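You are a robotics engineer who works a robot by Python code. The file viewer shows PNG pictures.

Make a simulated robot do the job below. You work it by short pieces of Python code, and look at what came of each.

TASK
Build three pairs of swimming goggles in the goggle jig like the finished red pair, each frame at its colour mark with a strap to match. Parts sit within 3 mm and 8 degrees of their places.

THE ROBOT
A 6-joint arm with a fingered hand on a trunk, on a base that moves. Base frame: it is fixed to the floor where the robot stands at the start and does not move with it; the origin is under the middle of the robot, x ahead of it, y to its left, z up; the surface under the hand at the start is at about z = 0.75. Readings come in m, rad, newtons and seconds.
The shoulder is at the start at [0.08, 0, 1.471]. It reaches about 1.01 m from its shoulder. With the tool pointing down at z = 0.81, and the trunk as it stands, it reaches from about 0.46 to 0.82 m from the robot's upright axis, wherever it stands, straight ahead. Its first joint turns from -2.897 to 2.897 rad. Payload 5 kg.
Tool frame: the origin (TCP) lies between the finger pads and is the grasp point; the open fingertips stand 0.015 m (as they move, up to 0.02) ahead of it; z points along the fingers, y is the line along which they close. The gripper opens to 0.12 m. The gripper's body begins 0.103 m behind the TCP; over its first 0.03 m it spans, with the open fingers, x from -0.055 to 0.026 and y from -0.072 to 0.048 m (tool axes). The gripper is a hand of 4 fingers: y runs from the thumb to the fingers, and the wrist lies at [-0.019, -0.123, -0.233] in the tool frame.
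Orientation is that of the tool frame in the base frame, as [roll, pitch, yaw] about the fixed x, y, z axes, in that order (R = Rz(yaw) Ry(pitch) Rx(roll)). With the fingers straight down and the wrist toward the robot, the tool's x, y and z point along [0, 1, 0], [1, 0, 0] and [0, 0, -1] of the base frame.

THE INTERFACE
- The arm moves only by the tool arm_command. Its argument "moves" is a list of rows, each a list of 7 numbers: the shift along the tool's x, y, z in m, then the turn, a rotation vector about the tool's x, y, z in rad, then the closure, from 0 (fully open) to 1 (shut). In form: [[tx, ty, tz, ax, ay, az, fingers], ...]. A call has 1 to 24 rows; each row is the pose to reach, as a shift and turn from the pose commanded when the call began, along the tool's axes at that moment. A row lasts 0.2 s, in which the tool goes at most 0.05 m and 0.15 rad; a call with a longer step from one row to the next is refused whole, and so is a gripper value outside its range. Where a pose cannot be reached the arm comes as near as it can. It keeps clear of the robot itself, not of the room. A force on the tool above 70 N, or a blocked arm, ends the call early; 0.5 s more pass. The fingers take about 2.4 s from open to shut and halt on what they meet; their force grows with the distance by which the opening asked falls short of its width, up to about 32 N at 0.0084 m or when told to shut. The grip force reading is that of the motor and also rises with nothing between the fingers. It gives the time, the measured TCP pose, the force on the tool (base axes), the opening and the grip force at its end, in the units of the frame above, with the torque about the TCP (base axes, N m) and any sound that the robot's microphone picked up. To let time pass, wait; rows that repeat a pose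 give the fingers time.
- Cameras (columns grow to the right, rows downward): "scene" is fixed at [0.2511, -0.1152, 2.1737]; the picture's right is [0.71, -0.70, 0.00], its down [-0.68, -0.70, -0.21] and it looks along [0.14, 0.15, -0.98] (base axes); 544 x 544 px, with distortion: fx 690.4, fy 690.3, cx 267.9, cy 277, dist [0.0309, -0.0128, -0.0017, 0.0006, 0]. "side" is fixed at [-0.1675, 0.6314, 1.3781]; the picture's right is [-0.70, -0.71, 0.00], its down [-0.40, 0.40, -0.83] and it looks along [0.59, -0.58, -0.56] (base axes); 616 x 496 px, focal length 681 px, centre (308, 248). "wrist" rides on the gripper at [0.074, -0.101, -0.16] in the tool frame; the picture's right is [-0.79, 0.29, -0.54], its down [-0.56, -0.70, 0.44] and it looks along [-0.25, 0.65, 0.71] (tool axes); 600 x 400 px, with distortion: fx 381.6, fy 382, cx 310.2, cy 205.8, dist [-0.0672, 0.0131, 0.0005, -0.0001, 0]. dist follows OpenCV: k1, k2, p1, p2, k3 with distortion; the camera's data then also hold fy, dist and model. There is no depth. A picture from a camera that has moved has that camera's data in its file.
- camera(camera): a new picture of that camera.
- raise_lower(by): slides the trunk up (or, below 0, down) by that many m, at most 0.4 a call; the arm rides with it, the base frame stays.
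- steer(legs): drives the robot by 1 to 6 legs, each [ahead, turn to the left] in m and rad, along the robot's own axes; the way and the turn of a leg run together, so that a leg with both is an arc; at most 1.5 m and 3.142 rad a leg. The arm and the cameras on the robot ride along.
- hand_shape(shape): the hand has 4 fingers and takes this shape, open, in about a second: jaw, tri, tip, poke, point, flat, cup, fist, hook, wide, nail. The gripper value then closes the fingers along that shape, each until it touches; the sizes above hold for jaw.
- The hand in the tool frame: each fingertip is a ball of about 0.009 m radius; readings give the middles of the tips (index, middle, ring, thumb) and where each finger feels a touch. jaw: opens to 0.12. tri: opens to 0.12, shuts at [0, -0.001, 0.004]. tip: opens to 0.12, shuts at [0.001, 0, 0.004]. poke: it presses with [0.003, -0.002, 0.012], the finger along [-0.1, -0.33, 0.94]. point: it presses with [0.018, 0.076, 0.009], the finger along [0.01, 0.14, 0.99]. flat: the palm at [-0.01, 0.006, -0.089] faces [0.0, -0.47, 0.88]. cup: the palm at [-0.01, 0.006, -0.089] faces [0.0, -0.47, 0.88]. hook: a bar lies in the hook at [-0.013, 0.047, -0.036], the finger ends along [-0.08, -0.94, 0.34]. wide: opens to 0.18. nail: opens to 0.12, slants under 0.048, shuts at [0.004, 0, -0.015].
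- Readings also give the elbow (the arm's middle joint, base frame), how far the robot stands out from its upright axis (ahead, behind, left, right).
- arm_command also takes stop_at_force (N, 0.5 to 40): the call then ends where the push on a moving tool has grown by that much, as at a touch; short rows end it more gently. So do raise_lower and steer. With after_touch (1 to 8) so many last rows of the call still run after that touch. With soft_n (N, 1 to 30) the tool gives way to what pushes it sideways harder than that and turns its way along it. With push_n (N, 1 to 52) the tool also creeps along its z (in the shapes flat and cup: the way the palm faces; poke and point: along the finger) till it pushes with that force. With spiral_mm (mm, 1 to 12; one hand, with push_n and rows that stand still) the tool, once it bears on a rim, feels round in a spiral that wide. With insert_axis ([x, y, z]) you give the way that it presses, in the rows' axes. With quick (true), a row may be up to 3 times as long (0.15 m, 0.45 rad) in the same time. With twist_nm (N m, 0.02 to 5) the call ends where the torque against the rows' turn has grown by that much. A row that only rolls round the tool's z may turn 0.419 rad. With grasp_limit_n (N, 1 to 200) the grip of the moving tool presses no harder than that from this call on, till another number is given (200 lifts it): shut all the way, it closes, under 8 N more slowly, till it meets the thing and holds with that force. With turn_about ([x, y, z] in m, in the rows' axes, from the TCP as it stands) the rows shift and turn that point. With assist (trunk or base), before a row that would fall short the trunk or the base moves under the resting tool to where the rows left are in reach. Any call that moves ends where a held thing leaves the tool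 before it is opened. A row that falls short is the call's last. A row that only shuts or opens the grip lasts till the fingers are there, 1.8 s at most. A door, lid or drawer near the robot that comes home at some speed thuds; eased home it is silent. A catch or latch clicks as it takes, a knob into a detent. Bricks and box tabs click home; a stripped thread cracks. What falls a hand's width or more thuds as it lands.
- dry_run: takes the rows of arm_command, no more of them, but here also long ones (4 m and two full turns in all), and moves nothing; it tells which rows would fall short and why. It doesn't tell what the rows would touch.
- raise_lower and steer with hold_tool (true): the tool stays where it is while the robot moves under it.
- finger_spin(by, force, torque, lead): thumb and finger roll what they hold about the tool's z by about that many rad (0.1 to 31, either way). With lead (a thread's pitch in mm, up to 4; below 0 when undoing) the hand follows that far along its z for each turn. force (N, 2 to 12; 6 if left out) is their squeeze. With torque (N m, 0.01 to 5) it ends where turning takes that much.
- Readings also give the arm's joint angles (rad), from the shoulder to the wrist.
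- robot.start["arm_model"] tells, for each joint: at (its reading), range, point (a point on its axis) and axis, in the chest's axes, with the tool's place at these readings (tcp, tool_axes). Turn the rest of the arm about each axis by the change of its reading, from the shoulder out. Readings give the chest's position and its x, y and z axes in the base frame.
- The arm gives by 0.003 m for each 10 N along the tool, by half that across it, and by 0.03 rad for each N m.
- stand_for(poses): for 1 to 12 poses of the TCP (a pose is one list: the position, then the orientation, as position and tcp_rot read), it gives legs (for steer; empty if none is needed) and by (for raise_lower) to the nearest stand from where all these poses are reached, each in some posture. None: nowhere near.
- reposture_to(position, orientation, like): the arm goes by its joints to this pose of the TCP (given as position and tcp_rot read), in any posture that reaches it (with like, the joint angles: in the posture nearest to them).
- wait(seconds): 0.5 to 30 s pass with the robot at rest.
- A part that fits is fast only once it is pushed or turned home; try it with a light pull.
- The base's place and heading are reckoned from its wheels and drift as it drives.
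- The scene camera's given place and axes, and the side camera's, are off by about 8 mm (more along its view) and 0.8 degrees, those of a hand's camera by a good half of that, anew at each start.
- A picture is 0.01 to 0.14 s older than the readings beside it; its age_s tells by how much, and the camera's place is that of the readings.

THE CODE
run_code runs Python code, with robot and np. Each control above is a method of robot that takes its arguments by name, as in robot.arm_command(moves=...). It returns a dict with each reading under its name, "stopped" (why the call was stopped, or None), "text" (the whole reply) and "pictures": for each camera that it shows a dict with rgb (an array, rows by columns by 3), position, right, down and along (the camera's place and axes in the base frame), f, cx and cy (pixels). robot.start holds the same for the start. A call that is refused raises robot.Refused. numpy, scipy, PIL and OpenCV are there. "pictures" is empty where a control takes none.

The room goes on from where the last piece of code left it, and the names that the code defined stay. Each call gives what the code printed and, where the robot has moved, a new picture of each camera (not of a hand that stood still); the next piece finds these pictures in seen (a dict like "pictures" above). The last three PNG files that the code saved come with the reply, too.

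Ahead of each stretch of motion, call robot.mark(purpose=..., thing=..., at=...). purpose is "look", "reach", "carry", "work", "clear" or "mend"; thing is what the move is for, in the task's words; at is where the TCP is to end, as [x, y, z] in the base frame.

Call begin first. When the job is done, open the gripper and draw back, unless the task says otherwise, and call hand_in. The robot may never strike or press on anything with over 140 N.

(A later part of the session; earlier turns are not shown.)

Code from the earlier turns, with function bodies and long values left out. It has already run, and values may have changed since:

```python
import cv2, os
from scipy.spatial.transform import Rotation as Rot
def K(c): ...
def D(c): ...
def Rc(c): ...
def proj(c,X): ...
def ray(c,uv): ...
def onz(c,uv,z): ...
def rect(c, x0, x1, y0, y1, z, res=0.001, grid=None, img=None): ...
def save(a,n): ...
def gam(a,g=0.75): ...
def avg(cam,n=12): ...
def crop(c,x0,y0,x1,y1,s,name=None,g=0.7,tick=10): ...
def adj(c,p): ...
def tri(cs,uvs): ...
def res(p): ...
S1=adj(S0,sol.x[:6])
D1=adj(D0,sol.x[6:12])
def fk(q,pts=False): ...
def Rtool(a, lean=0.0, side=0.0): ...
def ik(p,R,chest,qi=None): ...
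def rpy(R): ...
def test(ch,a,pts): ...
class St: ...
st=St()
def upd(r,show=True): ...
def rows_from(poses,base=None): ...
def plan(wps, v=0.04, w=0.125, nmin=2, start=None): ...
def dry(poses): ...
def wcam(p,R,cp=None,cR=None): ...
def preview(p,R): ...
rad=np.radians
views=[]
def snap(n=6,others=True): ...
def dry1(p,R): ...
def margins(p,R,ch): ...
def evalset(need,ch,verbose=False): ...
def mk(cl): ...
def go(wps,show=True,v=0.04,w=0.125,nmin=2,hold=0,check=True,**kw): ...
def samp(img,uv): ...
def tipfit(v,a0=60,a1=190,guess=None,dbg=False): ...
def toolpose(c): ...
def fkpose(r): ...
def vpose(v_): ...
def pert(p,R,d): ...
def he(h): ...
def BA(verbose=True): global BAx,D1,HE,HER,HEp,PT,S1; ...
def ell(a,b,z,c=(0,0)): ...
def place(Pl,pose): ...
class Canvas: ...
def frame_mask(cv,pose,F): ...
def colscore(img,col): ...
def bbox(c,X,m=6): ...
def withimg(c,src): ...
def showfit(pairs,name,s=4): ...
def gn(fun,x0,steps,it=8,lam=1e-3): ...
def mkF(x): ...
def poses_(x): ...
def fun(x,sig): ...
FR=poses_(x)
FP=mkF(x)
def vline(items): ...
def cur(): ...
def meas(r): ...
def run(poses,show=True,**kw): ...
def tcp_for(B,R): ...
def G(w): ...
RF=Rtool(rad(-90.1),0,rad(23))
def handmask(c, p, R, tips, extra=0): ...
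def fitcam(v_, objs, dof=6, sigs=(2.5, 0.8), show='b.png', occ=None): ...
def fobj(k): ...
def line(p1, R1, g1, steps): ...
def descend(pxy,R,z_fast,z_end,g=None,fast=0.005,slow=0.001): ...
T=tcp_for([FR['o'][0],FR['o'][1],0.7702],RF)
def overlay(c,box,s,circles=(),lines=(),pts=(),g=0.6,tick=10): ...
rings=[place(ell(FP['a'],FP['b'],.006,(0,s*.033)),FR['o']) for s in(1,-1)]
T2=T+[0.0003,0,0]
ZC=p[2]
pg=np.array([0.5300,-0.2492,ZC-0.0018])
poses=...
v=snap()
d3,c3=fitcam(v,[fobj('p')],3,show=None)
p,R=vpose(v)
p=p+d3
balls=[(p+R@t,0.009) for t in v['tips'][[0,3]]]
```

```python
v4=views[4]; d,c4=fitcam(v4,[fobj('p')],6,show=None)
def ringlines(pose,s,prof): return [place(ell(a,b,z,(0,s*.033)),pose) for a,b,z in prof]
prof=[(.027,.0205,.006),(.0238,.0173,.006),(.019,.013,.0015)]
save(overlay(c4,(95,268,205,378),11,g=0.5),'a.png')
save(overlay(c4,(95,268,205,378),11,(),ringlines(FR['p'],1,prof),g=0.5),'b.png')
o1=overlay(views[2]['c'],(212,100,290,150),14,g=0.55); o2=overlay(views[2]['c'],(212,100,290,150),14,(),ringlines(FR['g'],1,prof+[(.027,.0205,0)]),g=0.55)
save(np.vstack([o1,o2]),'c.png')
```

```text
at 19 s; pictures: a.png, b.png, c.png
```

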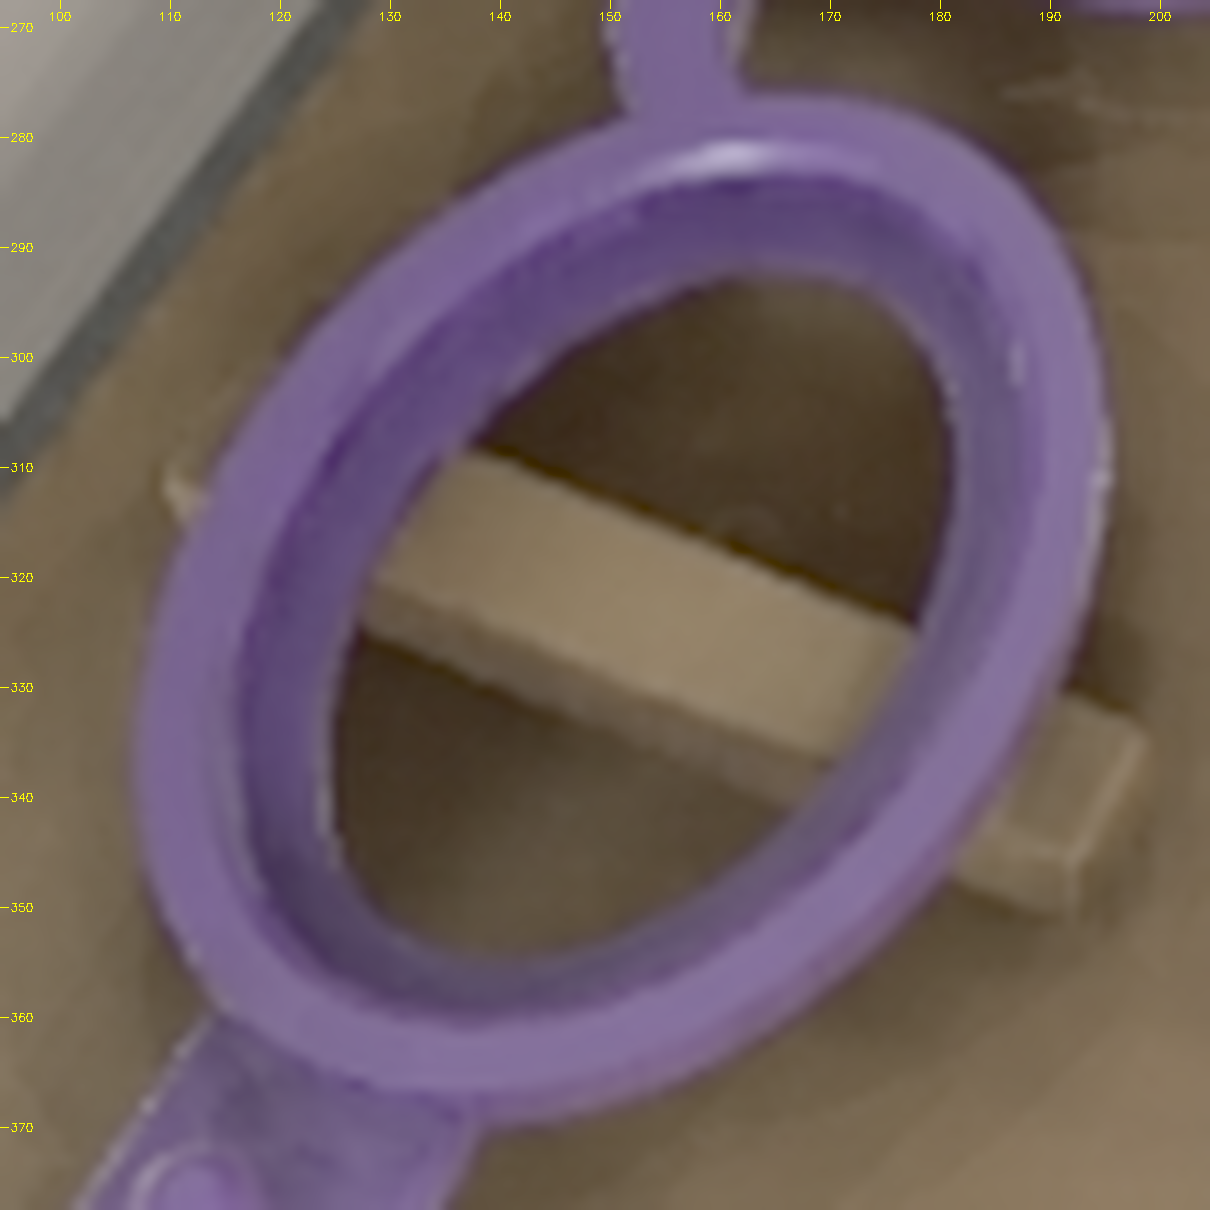

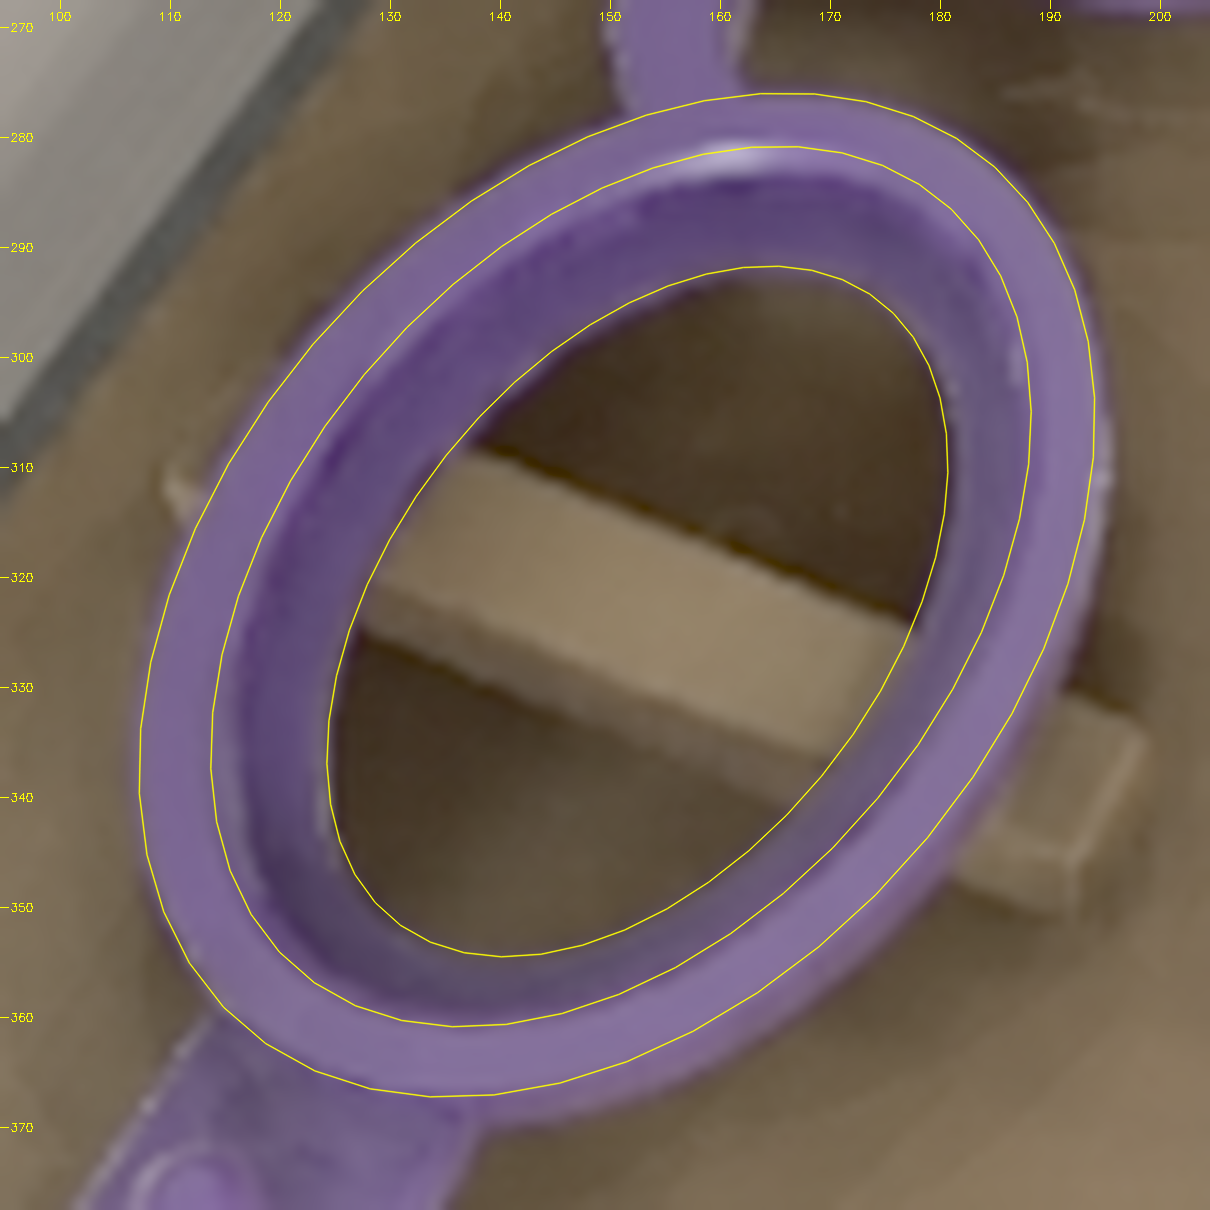

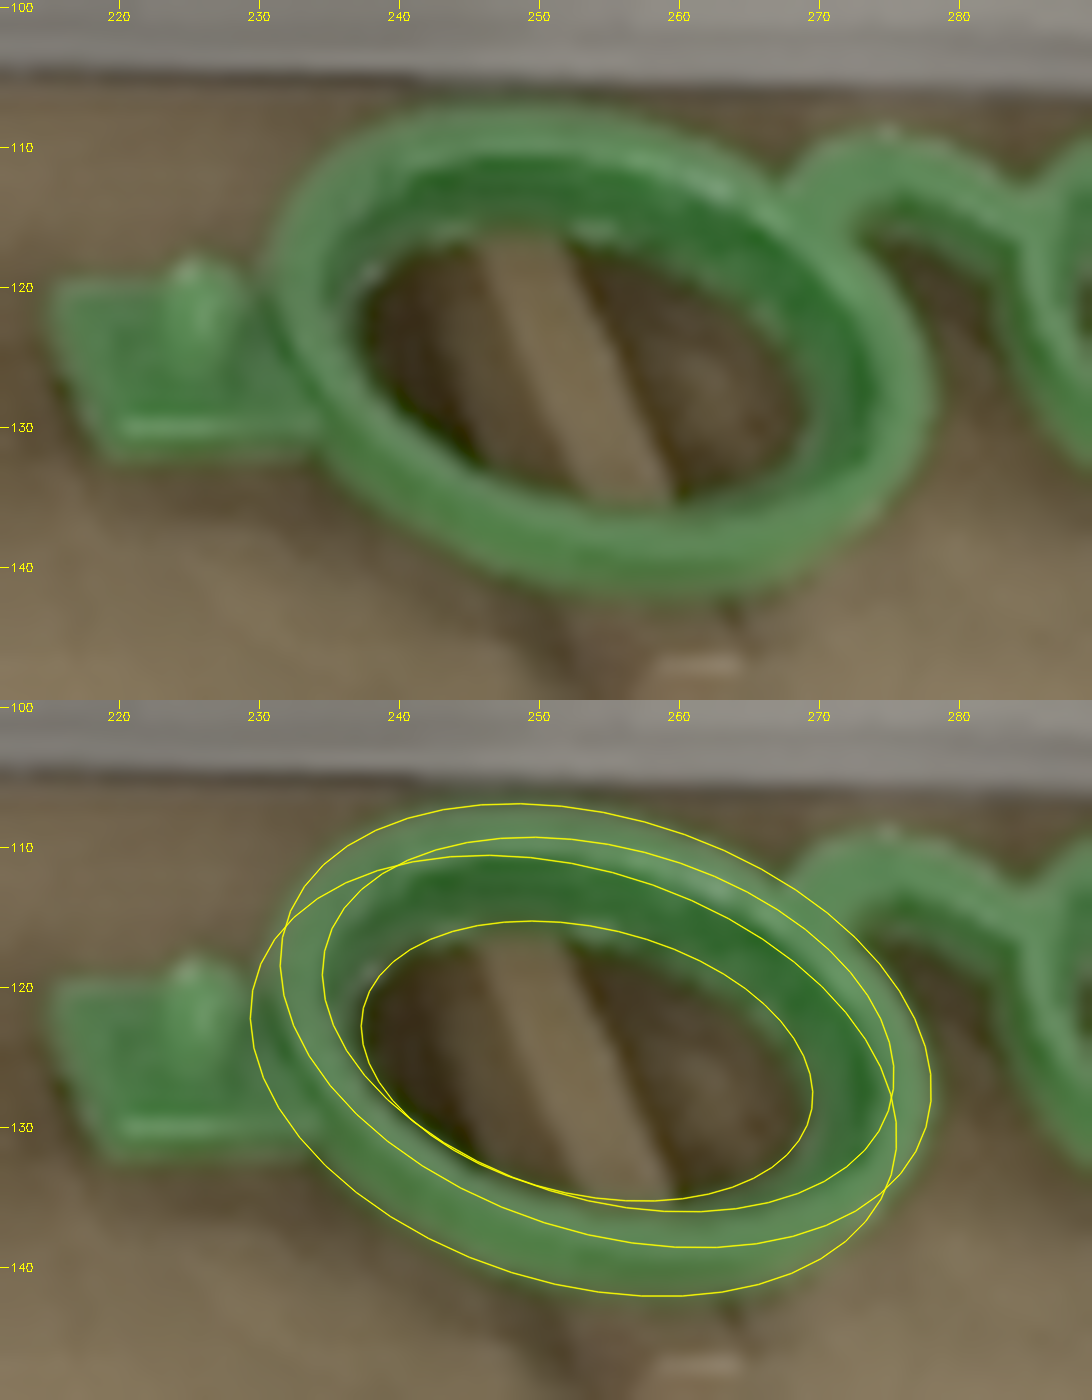

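```python
st.est=(pg.copy(),RF)
pg2=pg+[0,0,-0.0021]
robot.mark(purpose='mend',thing='orange frame',at=list(pg2))
poses=[(pg,RF,0.79),(pg,RF,0.79),(pg2,RF,0.79),(pg2,RF,1.0),(pg2,RF,1.0)]
r=run(poses,grasp_limit_n=8)
st.est=(pg2.copy(),RF)
robot.mark(purpose='carry',thing='orange frame',at=[0.445,-0.123,0.772])
r=run([(pg2+[0,0,dz],RF,1.0) for dz in(0.002,0.006,0.011,0.014)])
v=snap()
d3,c3=fitcam(v,[fobj('p')],3,show=None); p,R=vpose(v); p=p+d3; print(d3,p)
balls=[(p+R@t,0.009) for t in v['tips'][[0,3]]]; print(balls)
save(overlay(withimg(D1,v['d']),(340,150,420,210),12,balls,rings),'a.png')
save(overlay(c3,(225,180,365,400),5,balls,rings),'b.png')
```

```text
t 21.9 pos [ 0.5295 -0.2474  0.7759] rot [-179.91  -22.63    0.  ] F [-0.2, -0.3, 1.2] T [-0.04, -0.04, -0.02] w 0.0155 ff 4.5 stopped None
    mean force: [-0.05, 0.17, 2.29]
    fingertips: [[0.0024, 0.0157, 0.0053], [-0.0116, -0.0042, -0.0629], [-0.0337, -0.0074, -0.0723], [-0.0005, -0.0172, 0.0036]]
    touch: [[0.0002, 0.0105, 0.0095], -, -, [-0.0006, -0.0114, 0.0087]]
    joints allow a turn about the tool's z of: [1.745, -0.698]
   target [ 0.53   -0.2492  0.7752] meas [ 0.5295 -0.2475  0.7765] rot err deg [0.08 0.26 0.18]
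t 23.2 pos [ 0.5304 -0.2466  0.7851] rot [-179.91  -22.63    0.  ] F [1.1, 0.4, 0.6] T [-0.01, 0.01, 0.01] w 0.0004 ff 1.8 stopped stopped in row 4: the held thing left the tool; the commanded pose is now the measured one
    fingertips: [[0.0015, 0.0098, 0.0049], [-0.0108, -0.0037, -0.0546], [-0.0331, -0.008, -0.0661], [0.0001, -0.0119, 0.004]]
    joints allow a turn about the tool's z of: [1.92, -0.873]
    stopped in row 4: the held thing left the tool; the commanded pose is now the measured one
   target [ 0.53   -0.2492  0.7892] meas [ 0.5302 -0.2469  0.7852] rot err deg [0.11 0.34 0.12]
[-0.0003 -0.0016 -0.0011] [ 0.5299 -0.2486  0.7841]
[(array([ 0.5332, -0.2584,  0.7802]), 0.009), (array([ 0.5315, -0.2367,  0.7805]), 0.009)]
at 23 s; pictures: scene, wrist, side, a.png, b.png
```

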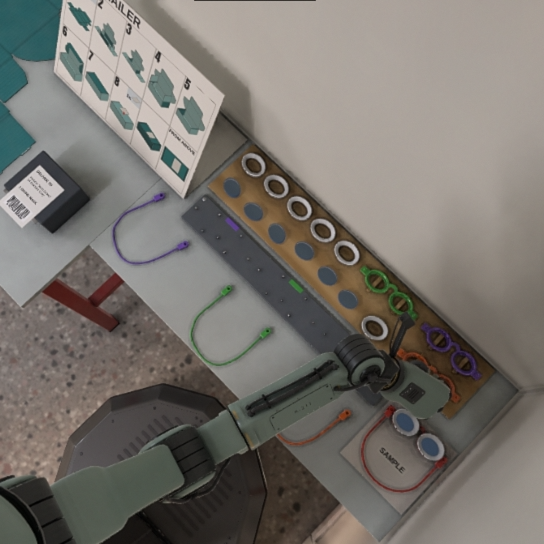

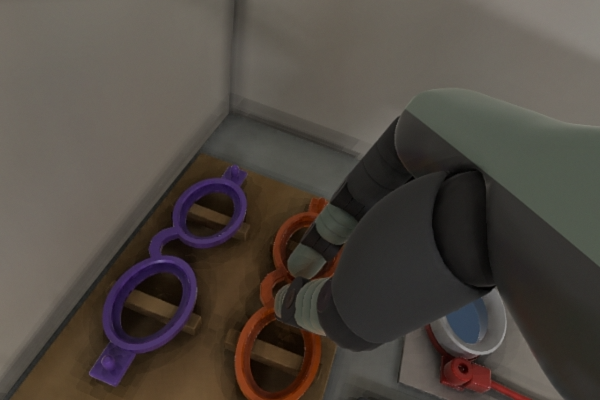

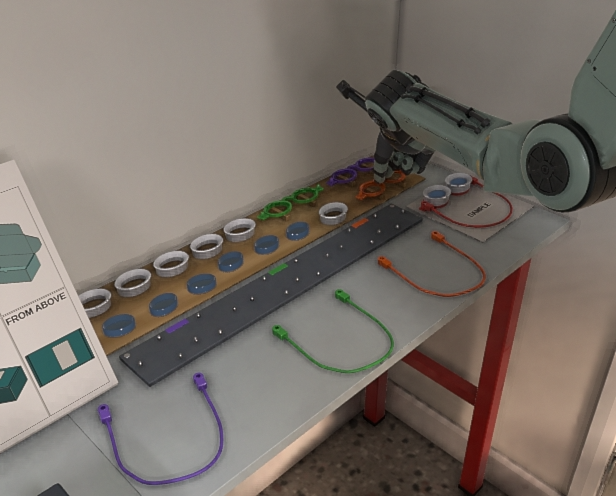

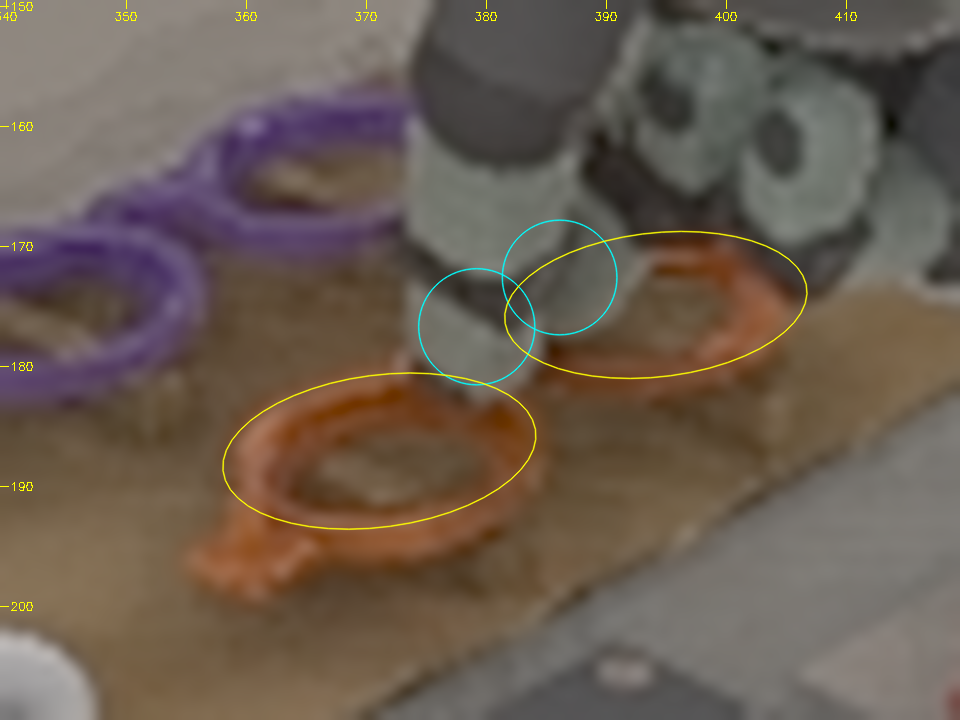

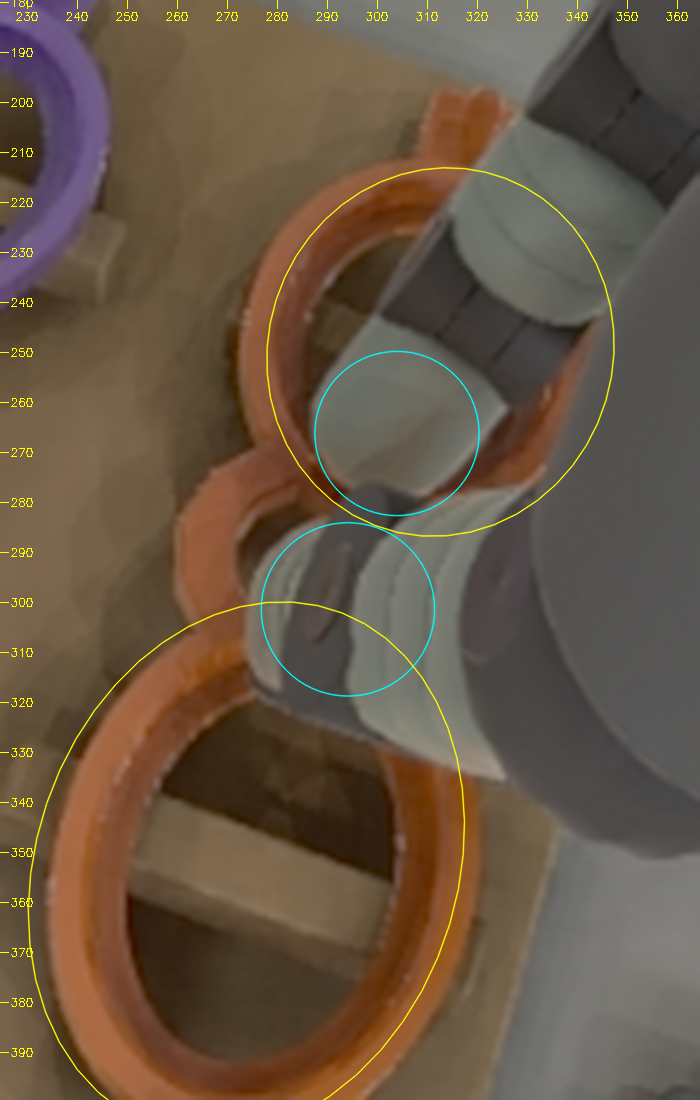

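```python
def fitobj(maskfn,pose0,cs,col,free=(0,1,3),sigs=(2.0,0.8),show=None,pts=None,prior=None):
    # cs: list of (camera, occlusion mask or None); pose = x,y,z,yaw(,roll,pitch)
    pose0=np.r_[pose0,np.zeros(6-len(pose0))]; free=list(free)
    def full(x): q=pose0.copy(); q[free]=x; return q
    def P_(q): return (q[:3],Rot.from_euler('xyz',[q[4],q[5],q[3]]).as_matrix())
    its=[]
    for c,oc in cs:
        b=bbox(c,place(pts,P_(pose0)),8)
        if b[2]-b[0]<4 or b[3]-b[1]<4: continue
        sc=(colscore(c['rgbf'],col) if isinstance(col,str) else col(c))[b[1]:b[3],b[0]:b[2]]
        its.append((Canvas(c,b),sc,np.ones_like(sc) if oc is None else 1.-oc[b[1]:b[3],b[0]:b[2]]))
    pr=np.array([.01,.01,.01,.2,.2,.2] if prior is None else prior)[free]
    f=lambda x,sg:np.concatenate([cv2.GaussianBlur(((cv.down(maskfn(cv,P_(full(x))))-sc)*wt).astype(np.float32),(0,0),sg).ravel() for cv,sc,wt in its]+[(x-pose0[free])/pr])
    x=pose0[free]
    for sg in sigs: x,c_=gn(lambda x:f(x,sg),x,np.array([.0003,.0003,.0003,.01,.01,.01])[free],6)
    if show: showfit([(cv,maskfn(cv,P_(full(x)))) for cv,_,_ in its],show)
    return full(x)
FBOX=np.array([(x,y,z) for x in(-.024,.024) for y in(-.078,.078) for z in(0,.012)])
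fm=lambda cv,pose:frame_mask(cv,pose,FP)
hm=handmask(None,None,None,v['tips'])
q=fitobj(fm,FR['o'],[(c3,hm)],'o',pts=FBOX,show='a.png'); print(q,np.degrees(q[3])); FR['o']=list(q[:4])
st.est=(p,RF)
ch1=np.array(st.r['chest position'])
for pp in [(0.532,-0.281),(0.6,-0.281),(0.6,-0.111),(0.447,-0.156),(0.447,0.034),(0.448,0.225)]:
    for z in (0.77,0.82): print(pp,z,margins((pp[0],pp[1],z),Rtool(rad(-50),0,rad(23)),ch1))
```

```text
[ 0.5325 -0.2486  0.7612  0.0756  0.      0.    ] 4.33421931792757
(0.532, -0.281) 0.77 (np.float64(4.998756311941139e-09), array([ 0.5758,  0.2475,  0.    ,  1.2191,  0.1825, -0.7382,  0.3444]))
(0.532, -0.281) 0.82 (np.float64(1.7009754555969197e-10), array([ 0.5758,  0.2283,  0.    ,  1.3937,  0.1577, -0.8913,  0.3806]))
(0.6, -0.281) 0.77 (np.float64(3.1359370040818556e-12), array([ 0.5058,  0.4272,  0.    ,  0.9463,  0.1271, -0.6355,  0.4296]))
(0.6, -0.281) 0.82 (np.float64(3.3252065686438773e-09), array([ 0.5058,  0.3906,  0.    ,  1.1546,  0.1044, -0.8062,  0.4597]))
(0.6, -0.111) 0.77 (np.float64(3.6064483332377836e-08), array([ 0.1847,  0.2477,  0.    ,  1.2188, -0.2102, -0.7437,  0.9251]))
(0.6, -0.111) 0.82 (np.float64(1.7431918694895513e-09), array([ 0.1847,  0.2285,  0.    ,  1.3933, -0.1819, -0.8961,  0.8838]))
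(0.447, -0.156) 0.77 (np.float64(7.33056865379773e-14), array([ 0.401 , -0.0981,  0.    ,  1.6352,  0.0062, -0.7922,  0.6049]))
(0.447, -0.156) 0.82 (np.float64(5.571090110227325e-14), array([ 0.401 , -0.1071,  0.    ,  1.7908,  0.0054, -0.9388,  0.6061]))
(0.447, 0.034) 0.77 (np.float64(3.084122589162274e-15), array([-0.1864, -0.1499,  0.    ,  1.685 , -0.48  , -0.9366,  1.3629]))
(0.447, 0.034) 0.82 (np.float64(1.7633462692630483e-11), array([-0.1864, -0.1591,  0.    ,  1.8404, -0.4386, -1.0677,  1.2861]))
(0.448, 0.225) 0.77 (np.float64(1.0618673423756796e-13), array([-0.6758,  0.0557,  0.    ,  1.4675, -0.6912, -1.2027,  1.8346]))
(0.448, 0.225) 0.82 (np.float64(2.6855770083693456e-09), array([-0.6758,  0.0449,  0.    ,  1.6271, -0.6613, -1.3188,  1.7369]))
at 23 s; pictures: a.png
```

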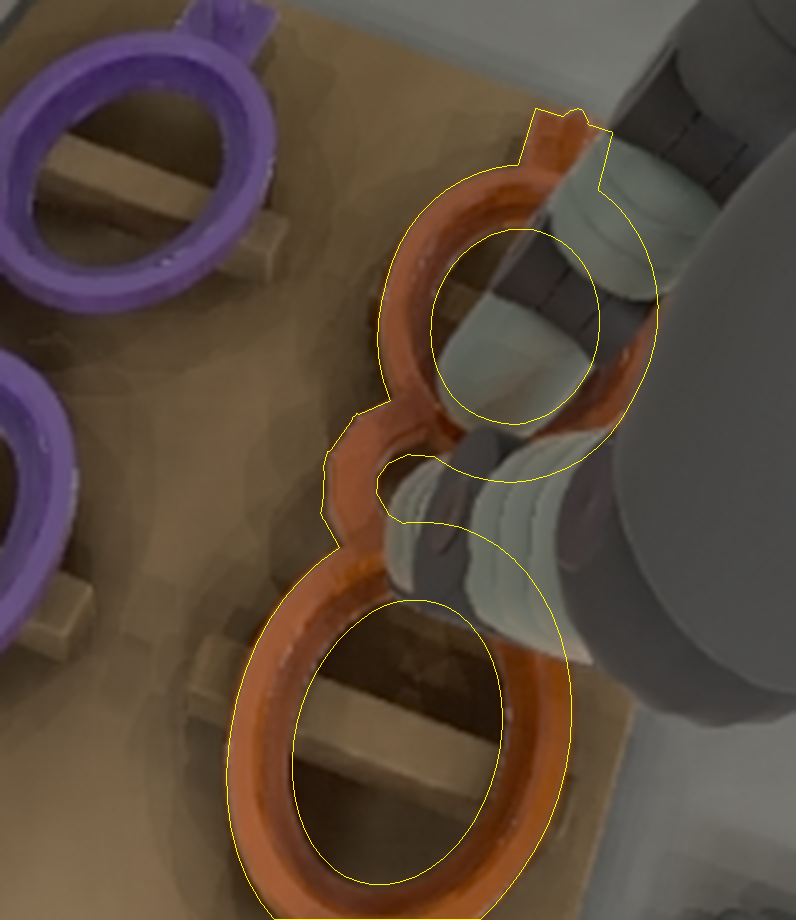

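```python
TIP=np.array([0.0003,-0.0008,0.004])
def ringc(pose,s): return place(np.array([[0,s*0.033,0.]]),pose)[0]
LEAN=rad(23)
Rg=Rtool(rad(-50)+FR['o'][3],0,LEAN); C=ringc(FR['o'],-1); Tg=tcp_for(C+[0,0,0.0075],Rg); print(Tg)
robot.mark(purpose='mend',thing='orange frame',at=list(Tg))
st.g=1.0
go([(p+[0,-0.004,0.012],Rtool(rad(-84),0,LEAN),0.9),(Tg+[0,0.003,0.024],Rtool(rad(-55),0,LEAN),0.56),(Tg+[0,0,0.016],Rg,G(0.059))],hold=1)
v=snap()
d3,c3=fitcam(v,[fobj('p'),fobj('o')],3,show='c.png'); p,R=vpose(v); p=p+d3; print(d3,p,p-Tg)
balls=[(p+R@t,0.009) for t in v['tips'][[0,3]]]; print(balls)
save(overlay(withimg(S1,v['s']),(370,300,510,440),8,balls,[[(0.643,-0.2,0.8),(0.643,-0.4,0.8)]]),'a.png')
```

```text
[ 0.5343 -0.2834  0.7723]
t 25.5 pos [ 0.5339 -0.2827  0.7899] rot [-179.79  -22.75   44.23] F [0.2, -1.0, 0.3] T [0.03, -0.03, 0.0] w 0.0318 ff 0.0 stopped None
    fingertips: [[0.0003, 0.0264, 0.0051], [-0.0108, -0.0037, -0.0546], [-0.0331, -0.008, -0.0661], [-0.0004, -0.0282, 0.004]]
    joints allow a turn about the tool's z of: [1.745, -1.222]
   target [ 0.5343 -0.2834  0.7883] meas [ 0.5335 -0.2827  0.7899] rot err deg [-0.06  0.3  -0.05]
[-0.0005 -0.0014 -0.0015] [ 0.533  -0.2842  0.788 ] [-0.0013 -0.0008  0.0157]
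[(array([ 0.553 , -0.3016,  0.7834]), 0.009), (array([ 0.5141, -0.2632,  0.7842]), 0.009)]
at 26 s; pictures: scene, wrist, side, c.png, a.png
```

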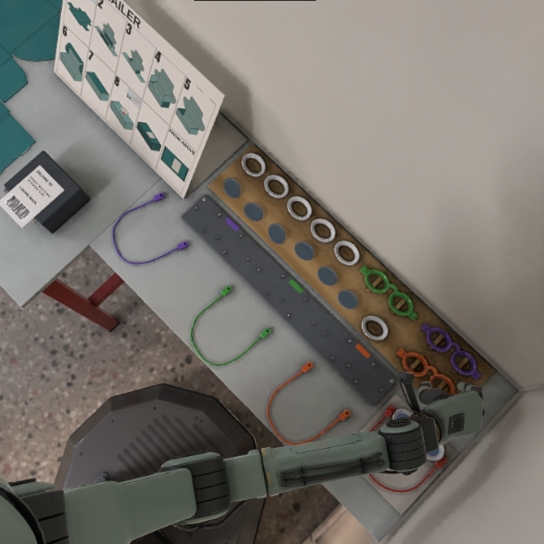

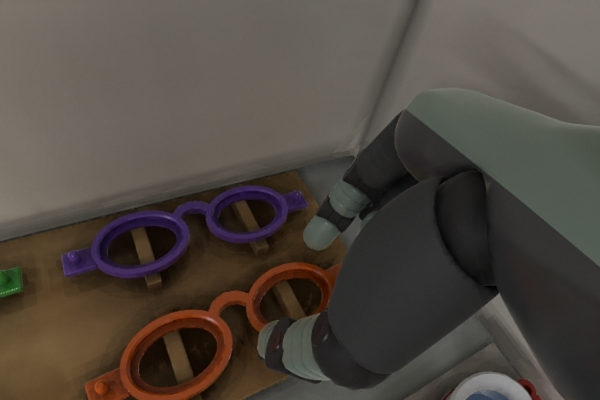

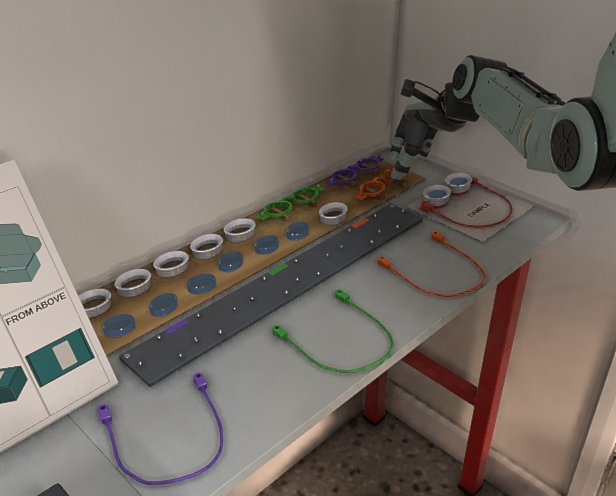

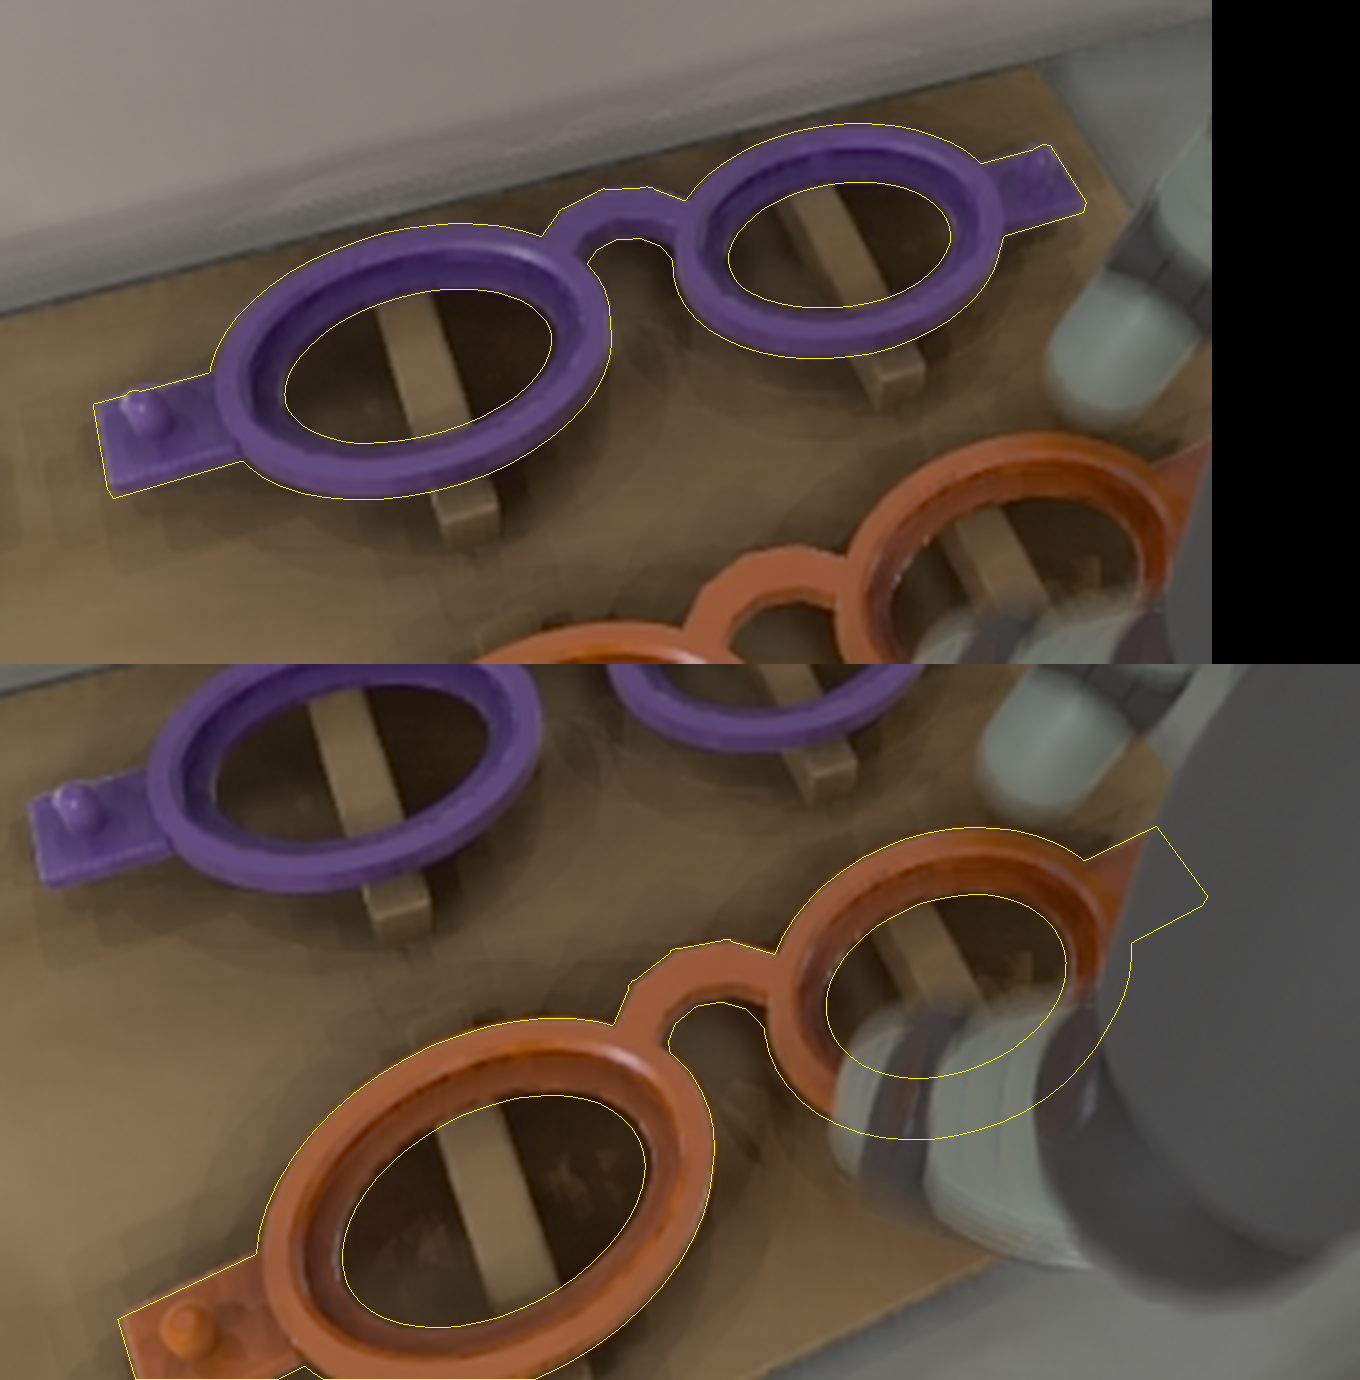

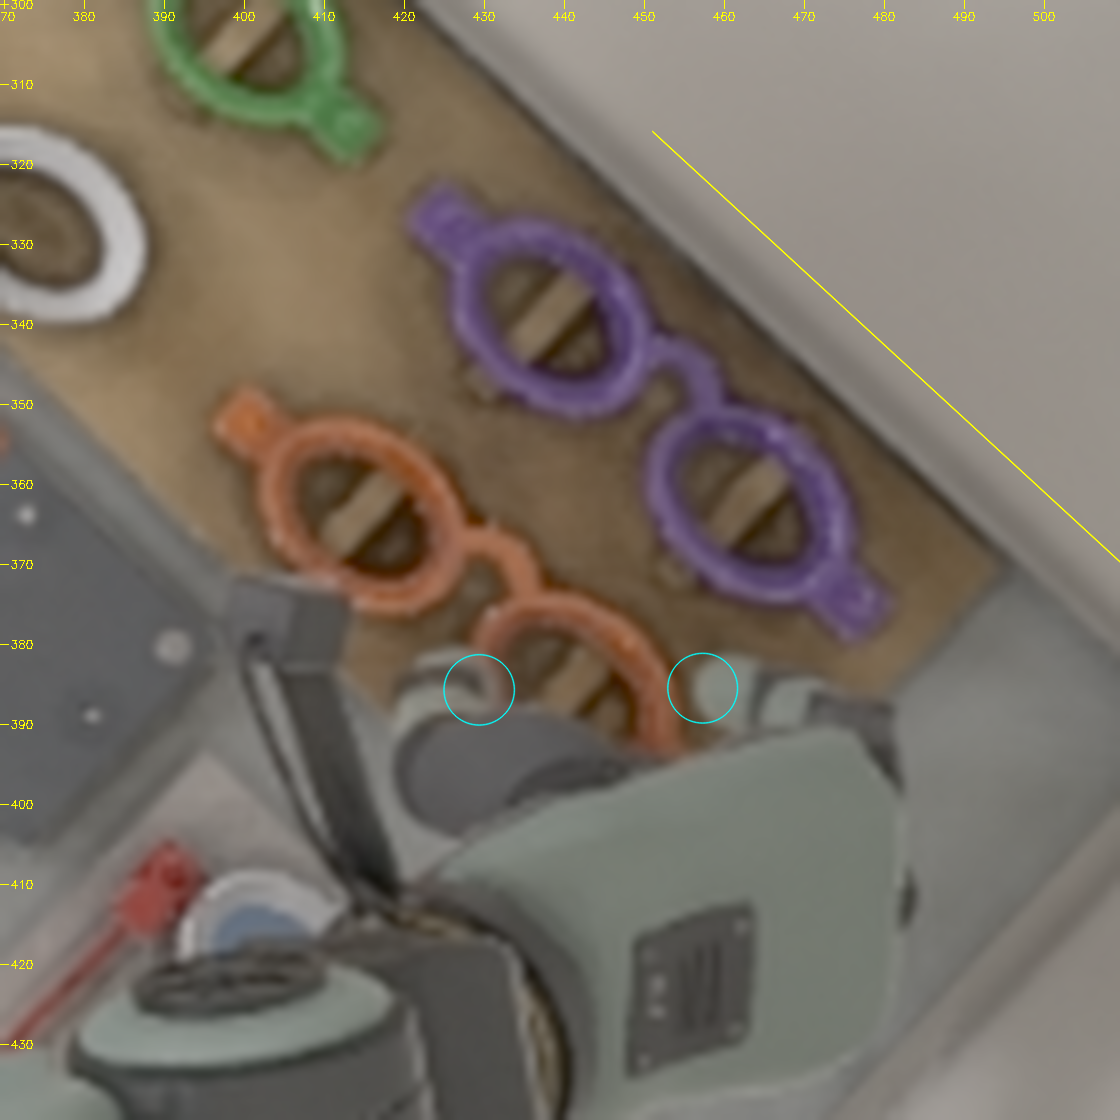

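```python
r=robot.dry_run(moves=[[0,0,0,0,0,0,st.g]]); print(r['text'])
views.pop(); v=snap()
def tips_for(w): return np.array([[0,w/2+.0085,0.005],[0,0,0],[0,0,0],[0,-w/2-.0100,0.0035]])
v['tips']=tips_for(0.059)
d3,c3=fitcam(v,[fobj('p'),fobj('o')],3,show=None); p,R=vpose(v); p=p+d3; print(d3,p,p-Tg)
balls=[(p+R@t,0.009) for t in v['tips'][[0,3]]]; print(balls)
save(overlay(withimg(S1,v['s']),(400,350,510,460),10,balls),'a.png')
save(overlay(withimg(D1,v['d']),(370,60,490,200),8,balls),'b.png')
save(overlay(c3,(225,80,480,400),3,balls),'c.png')
for z in(0.82,0.84,0.86,0.88): print(z,onz(S1,[(481,388),(481,398),(483,412),(480,430)],z)[:,:2].ravel())
```

```text
every row is in reach
fingertips at the last pose, as now bent (base frame): [[0.563, -0.308, 0.785], [0.51, -0.301, 0.836], [0.489, -0.316, 0.838], [0.509, -0.254, 0.786]]
[-0.0004 -0.0015 -0.0014] [ 0.5331 -0.2843  0.7881] [-0.0012 -0.0009  0.0158]
[(array([ 0.561 , -0.3101,  0.7834]), 0.009), (array([ 0.5065, -0.255 ,  0.785 ]), 0.009)]
0.82 [ 0.573  -0.3314  0.5588 -0.3438  0.5417 -0.3636  0.5126 -0.3815]
0.84 [ 0.5682 -0.3281  0.5542 -0.3403  0.5373 -0.3598  0.5087 -0.3774]
0.86 [ 0.5633 -0.3249  0.5496 -0.3368  0.533  -0.3561  0.5047 -0.3734]
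0.88 [ 0.5585 -0.3216  0.5449 -0.3334  0.5286 -0.3523  0.5008 -0.3694]
at 26 s; pictures: scene, wrist, side, a.png, b.png, c.png
```

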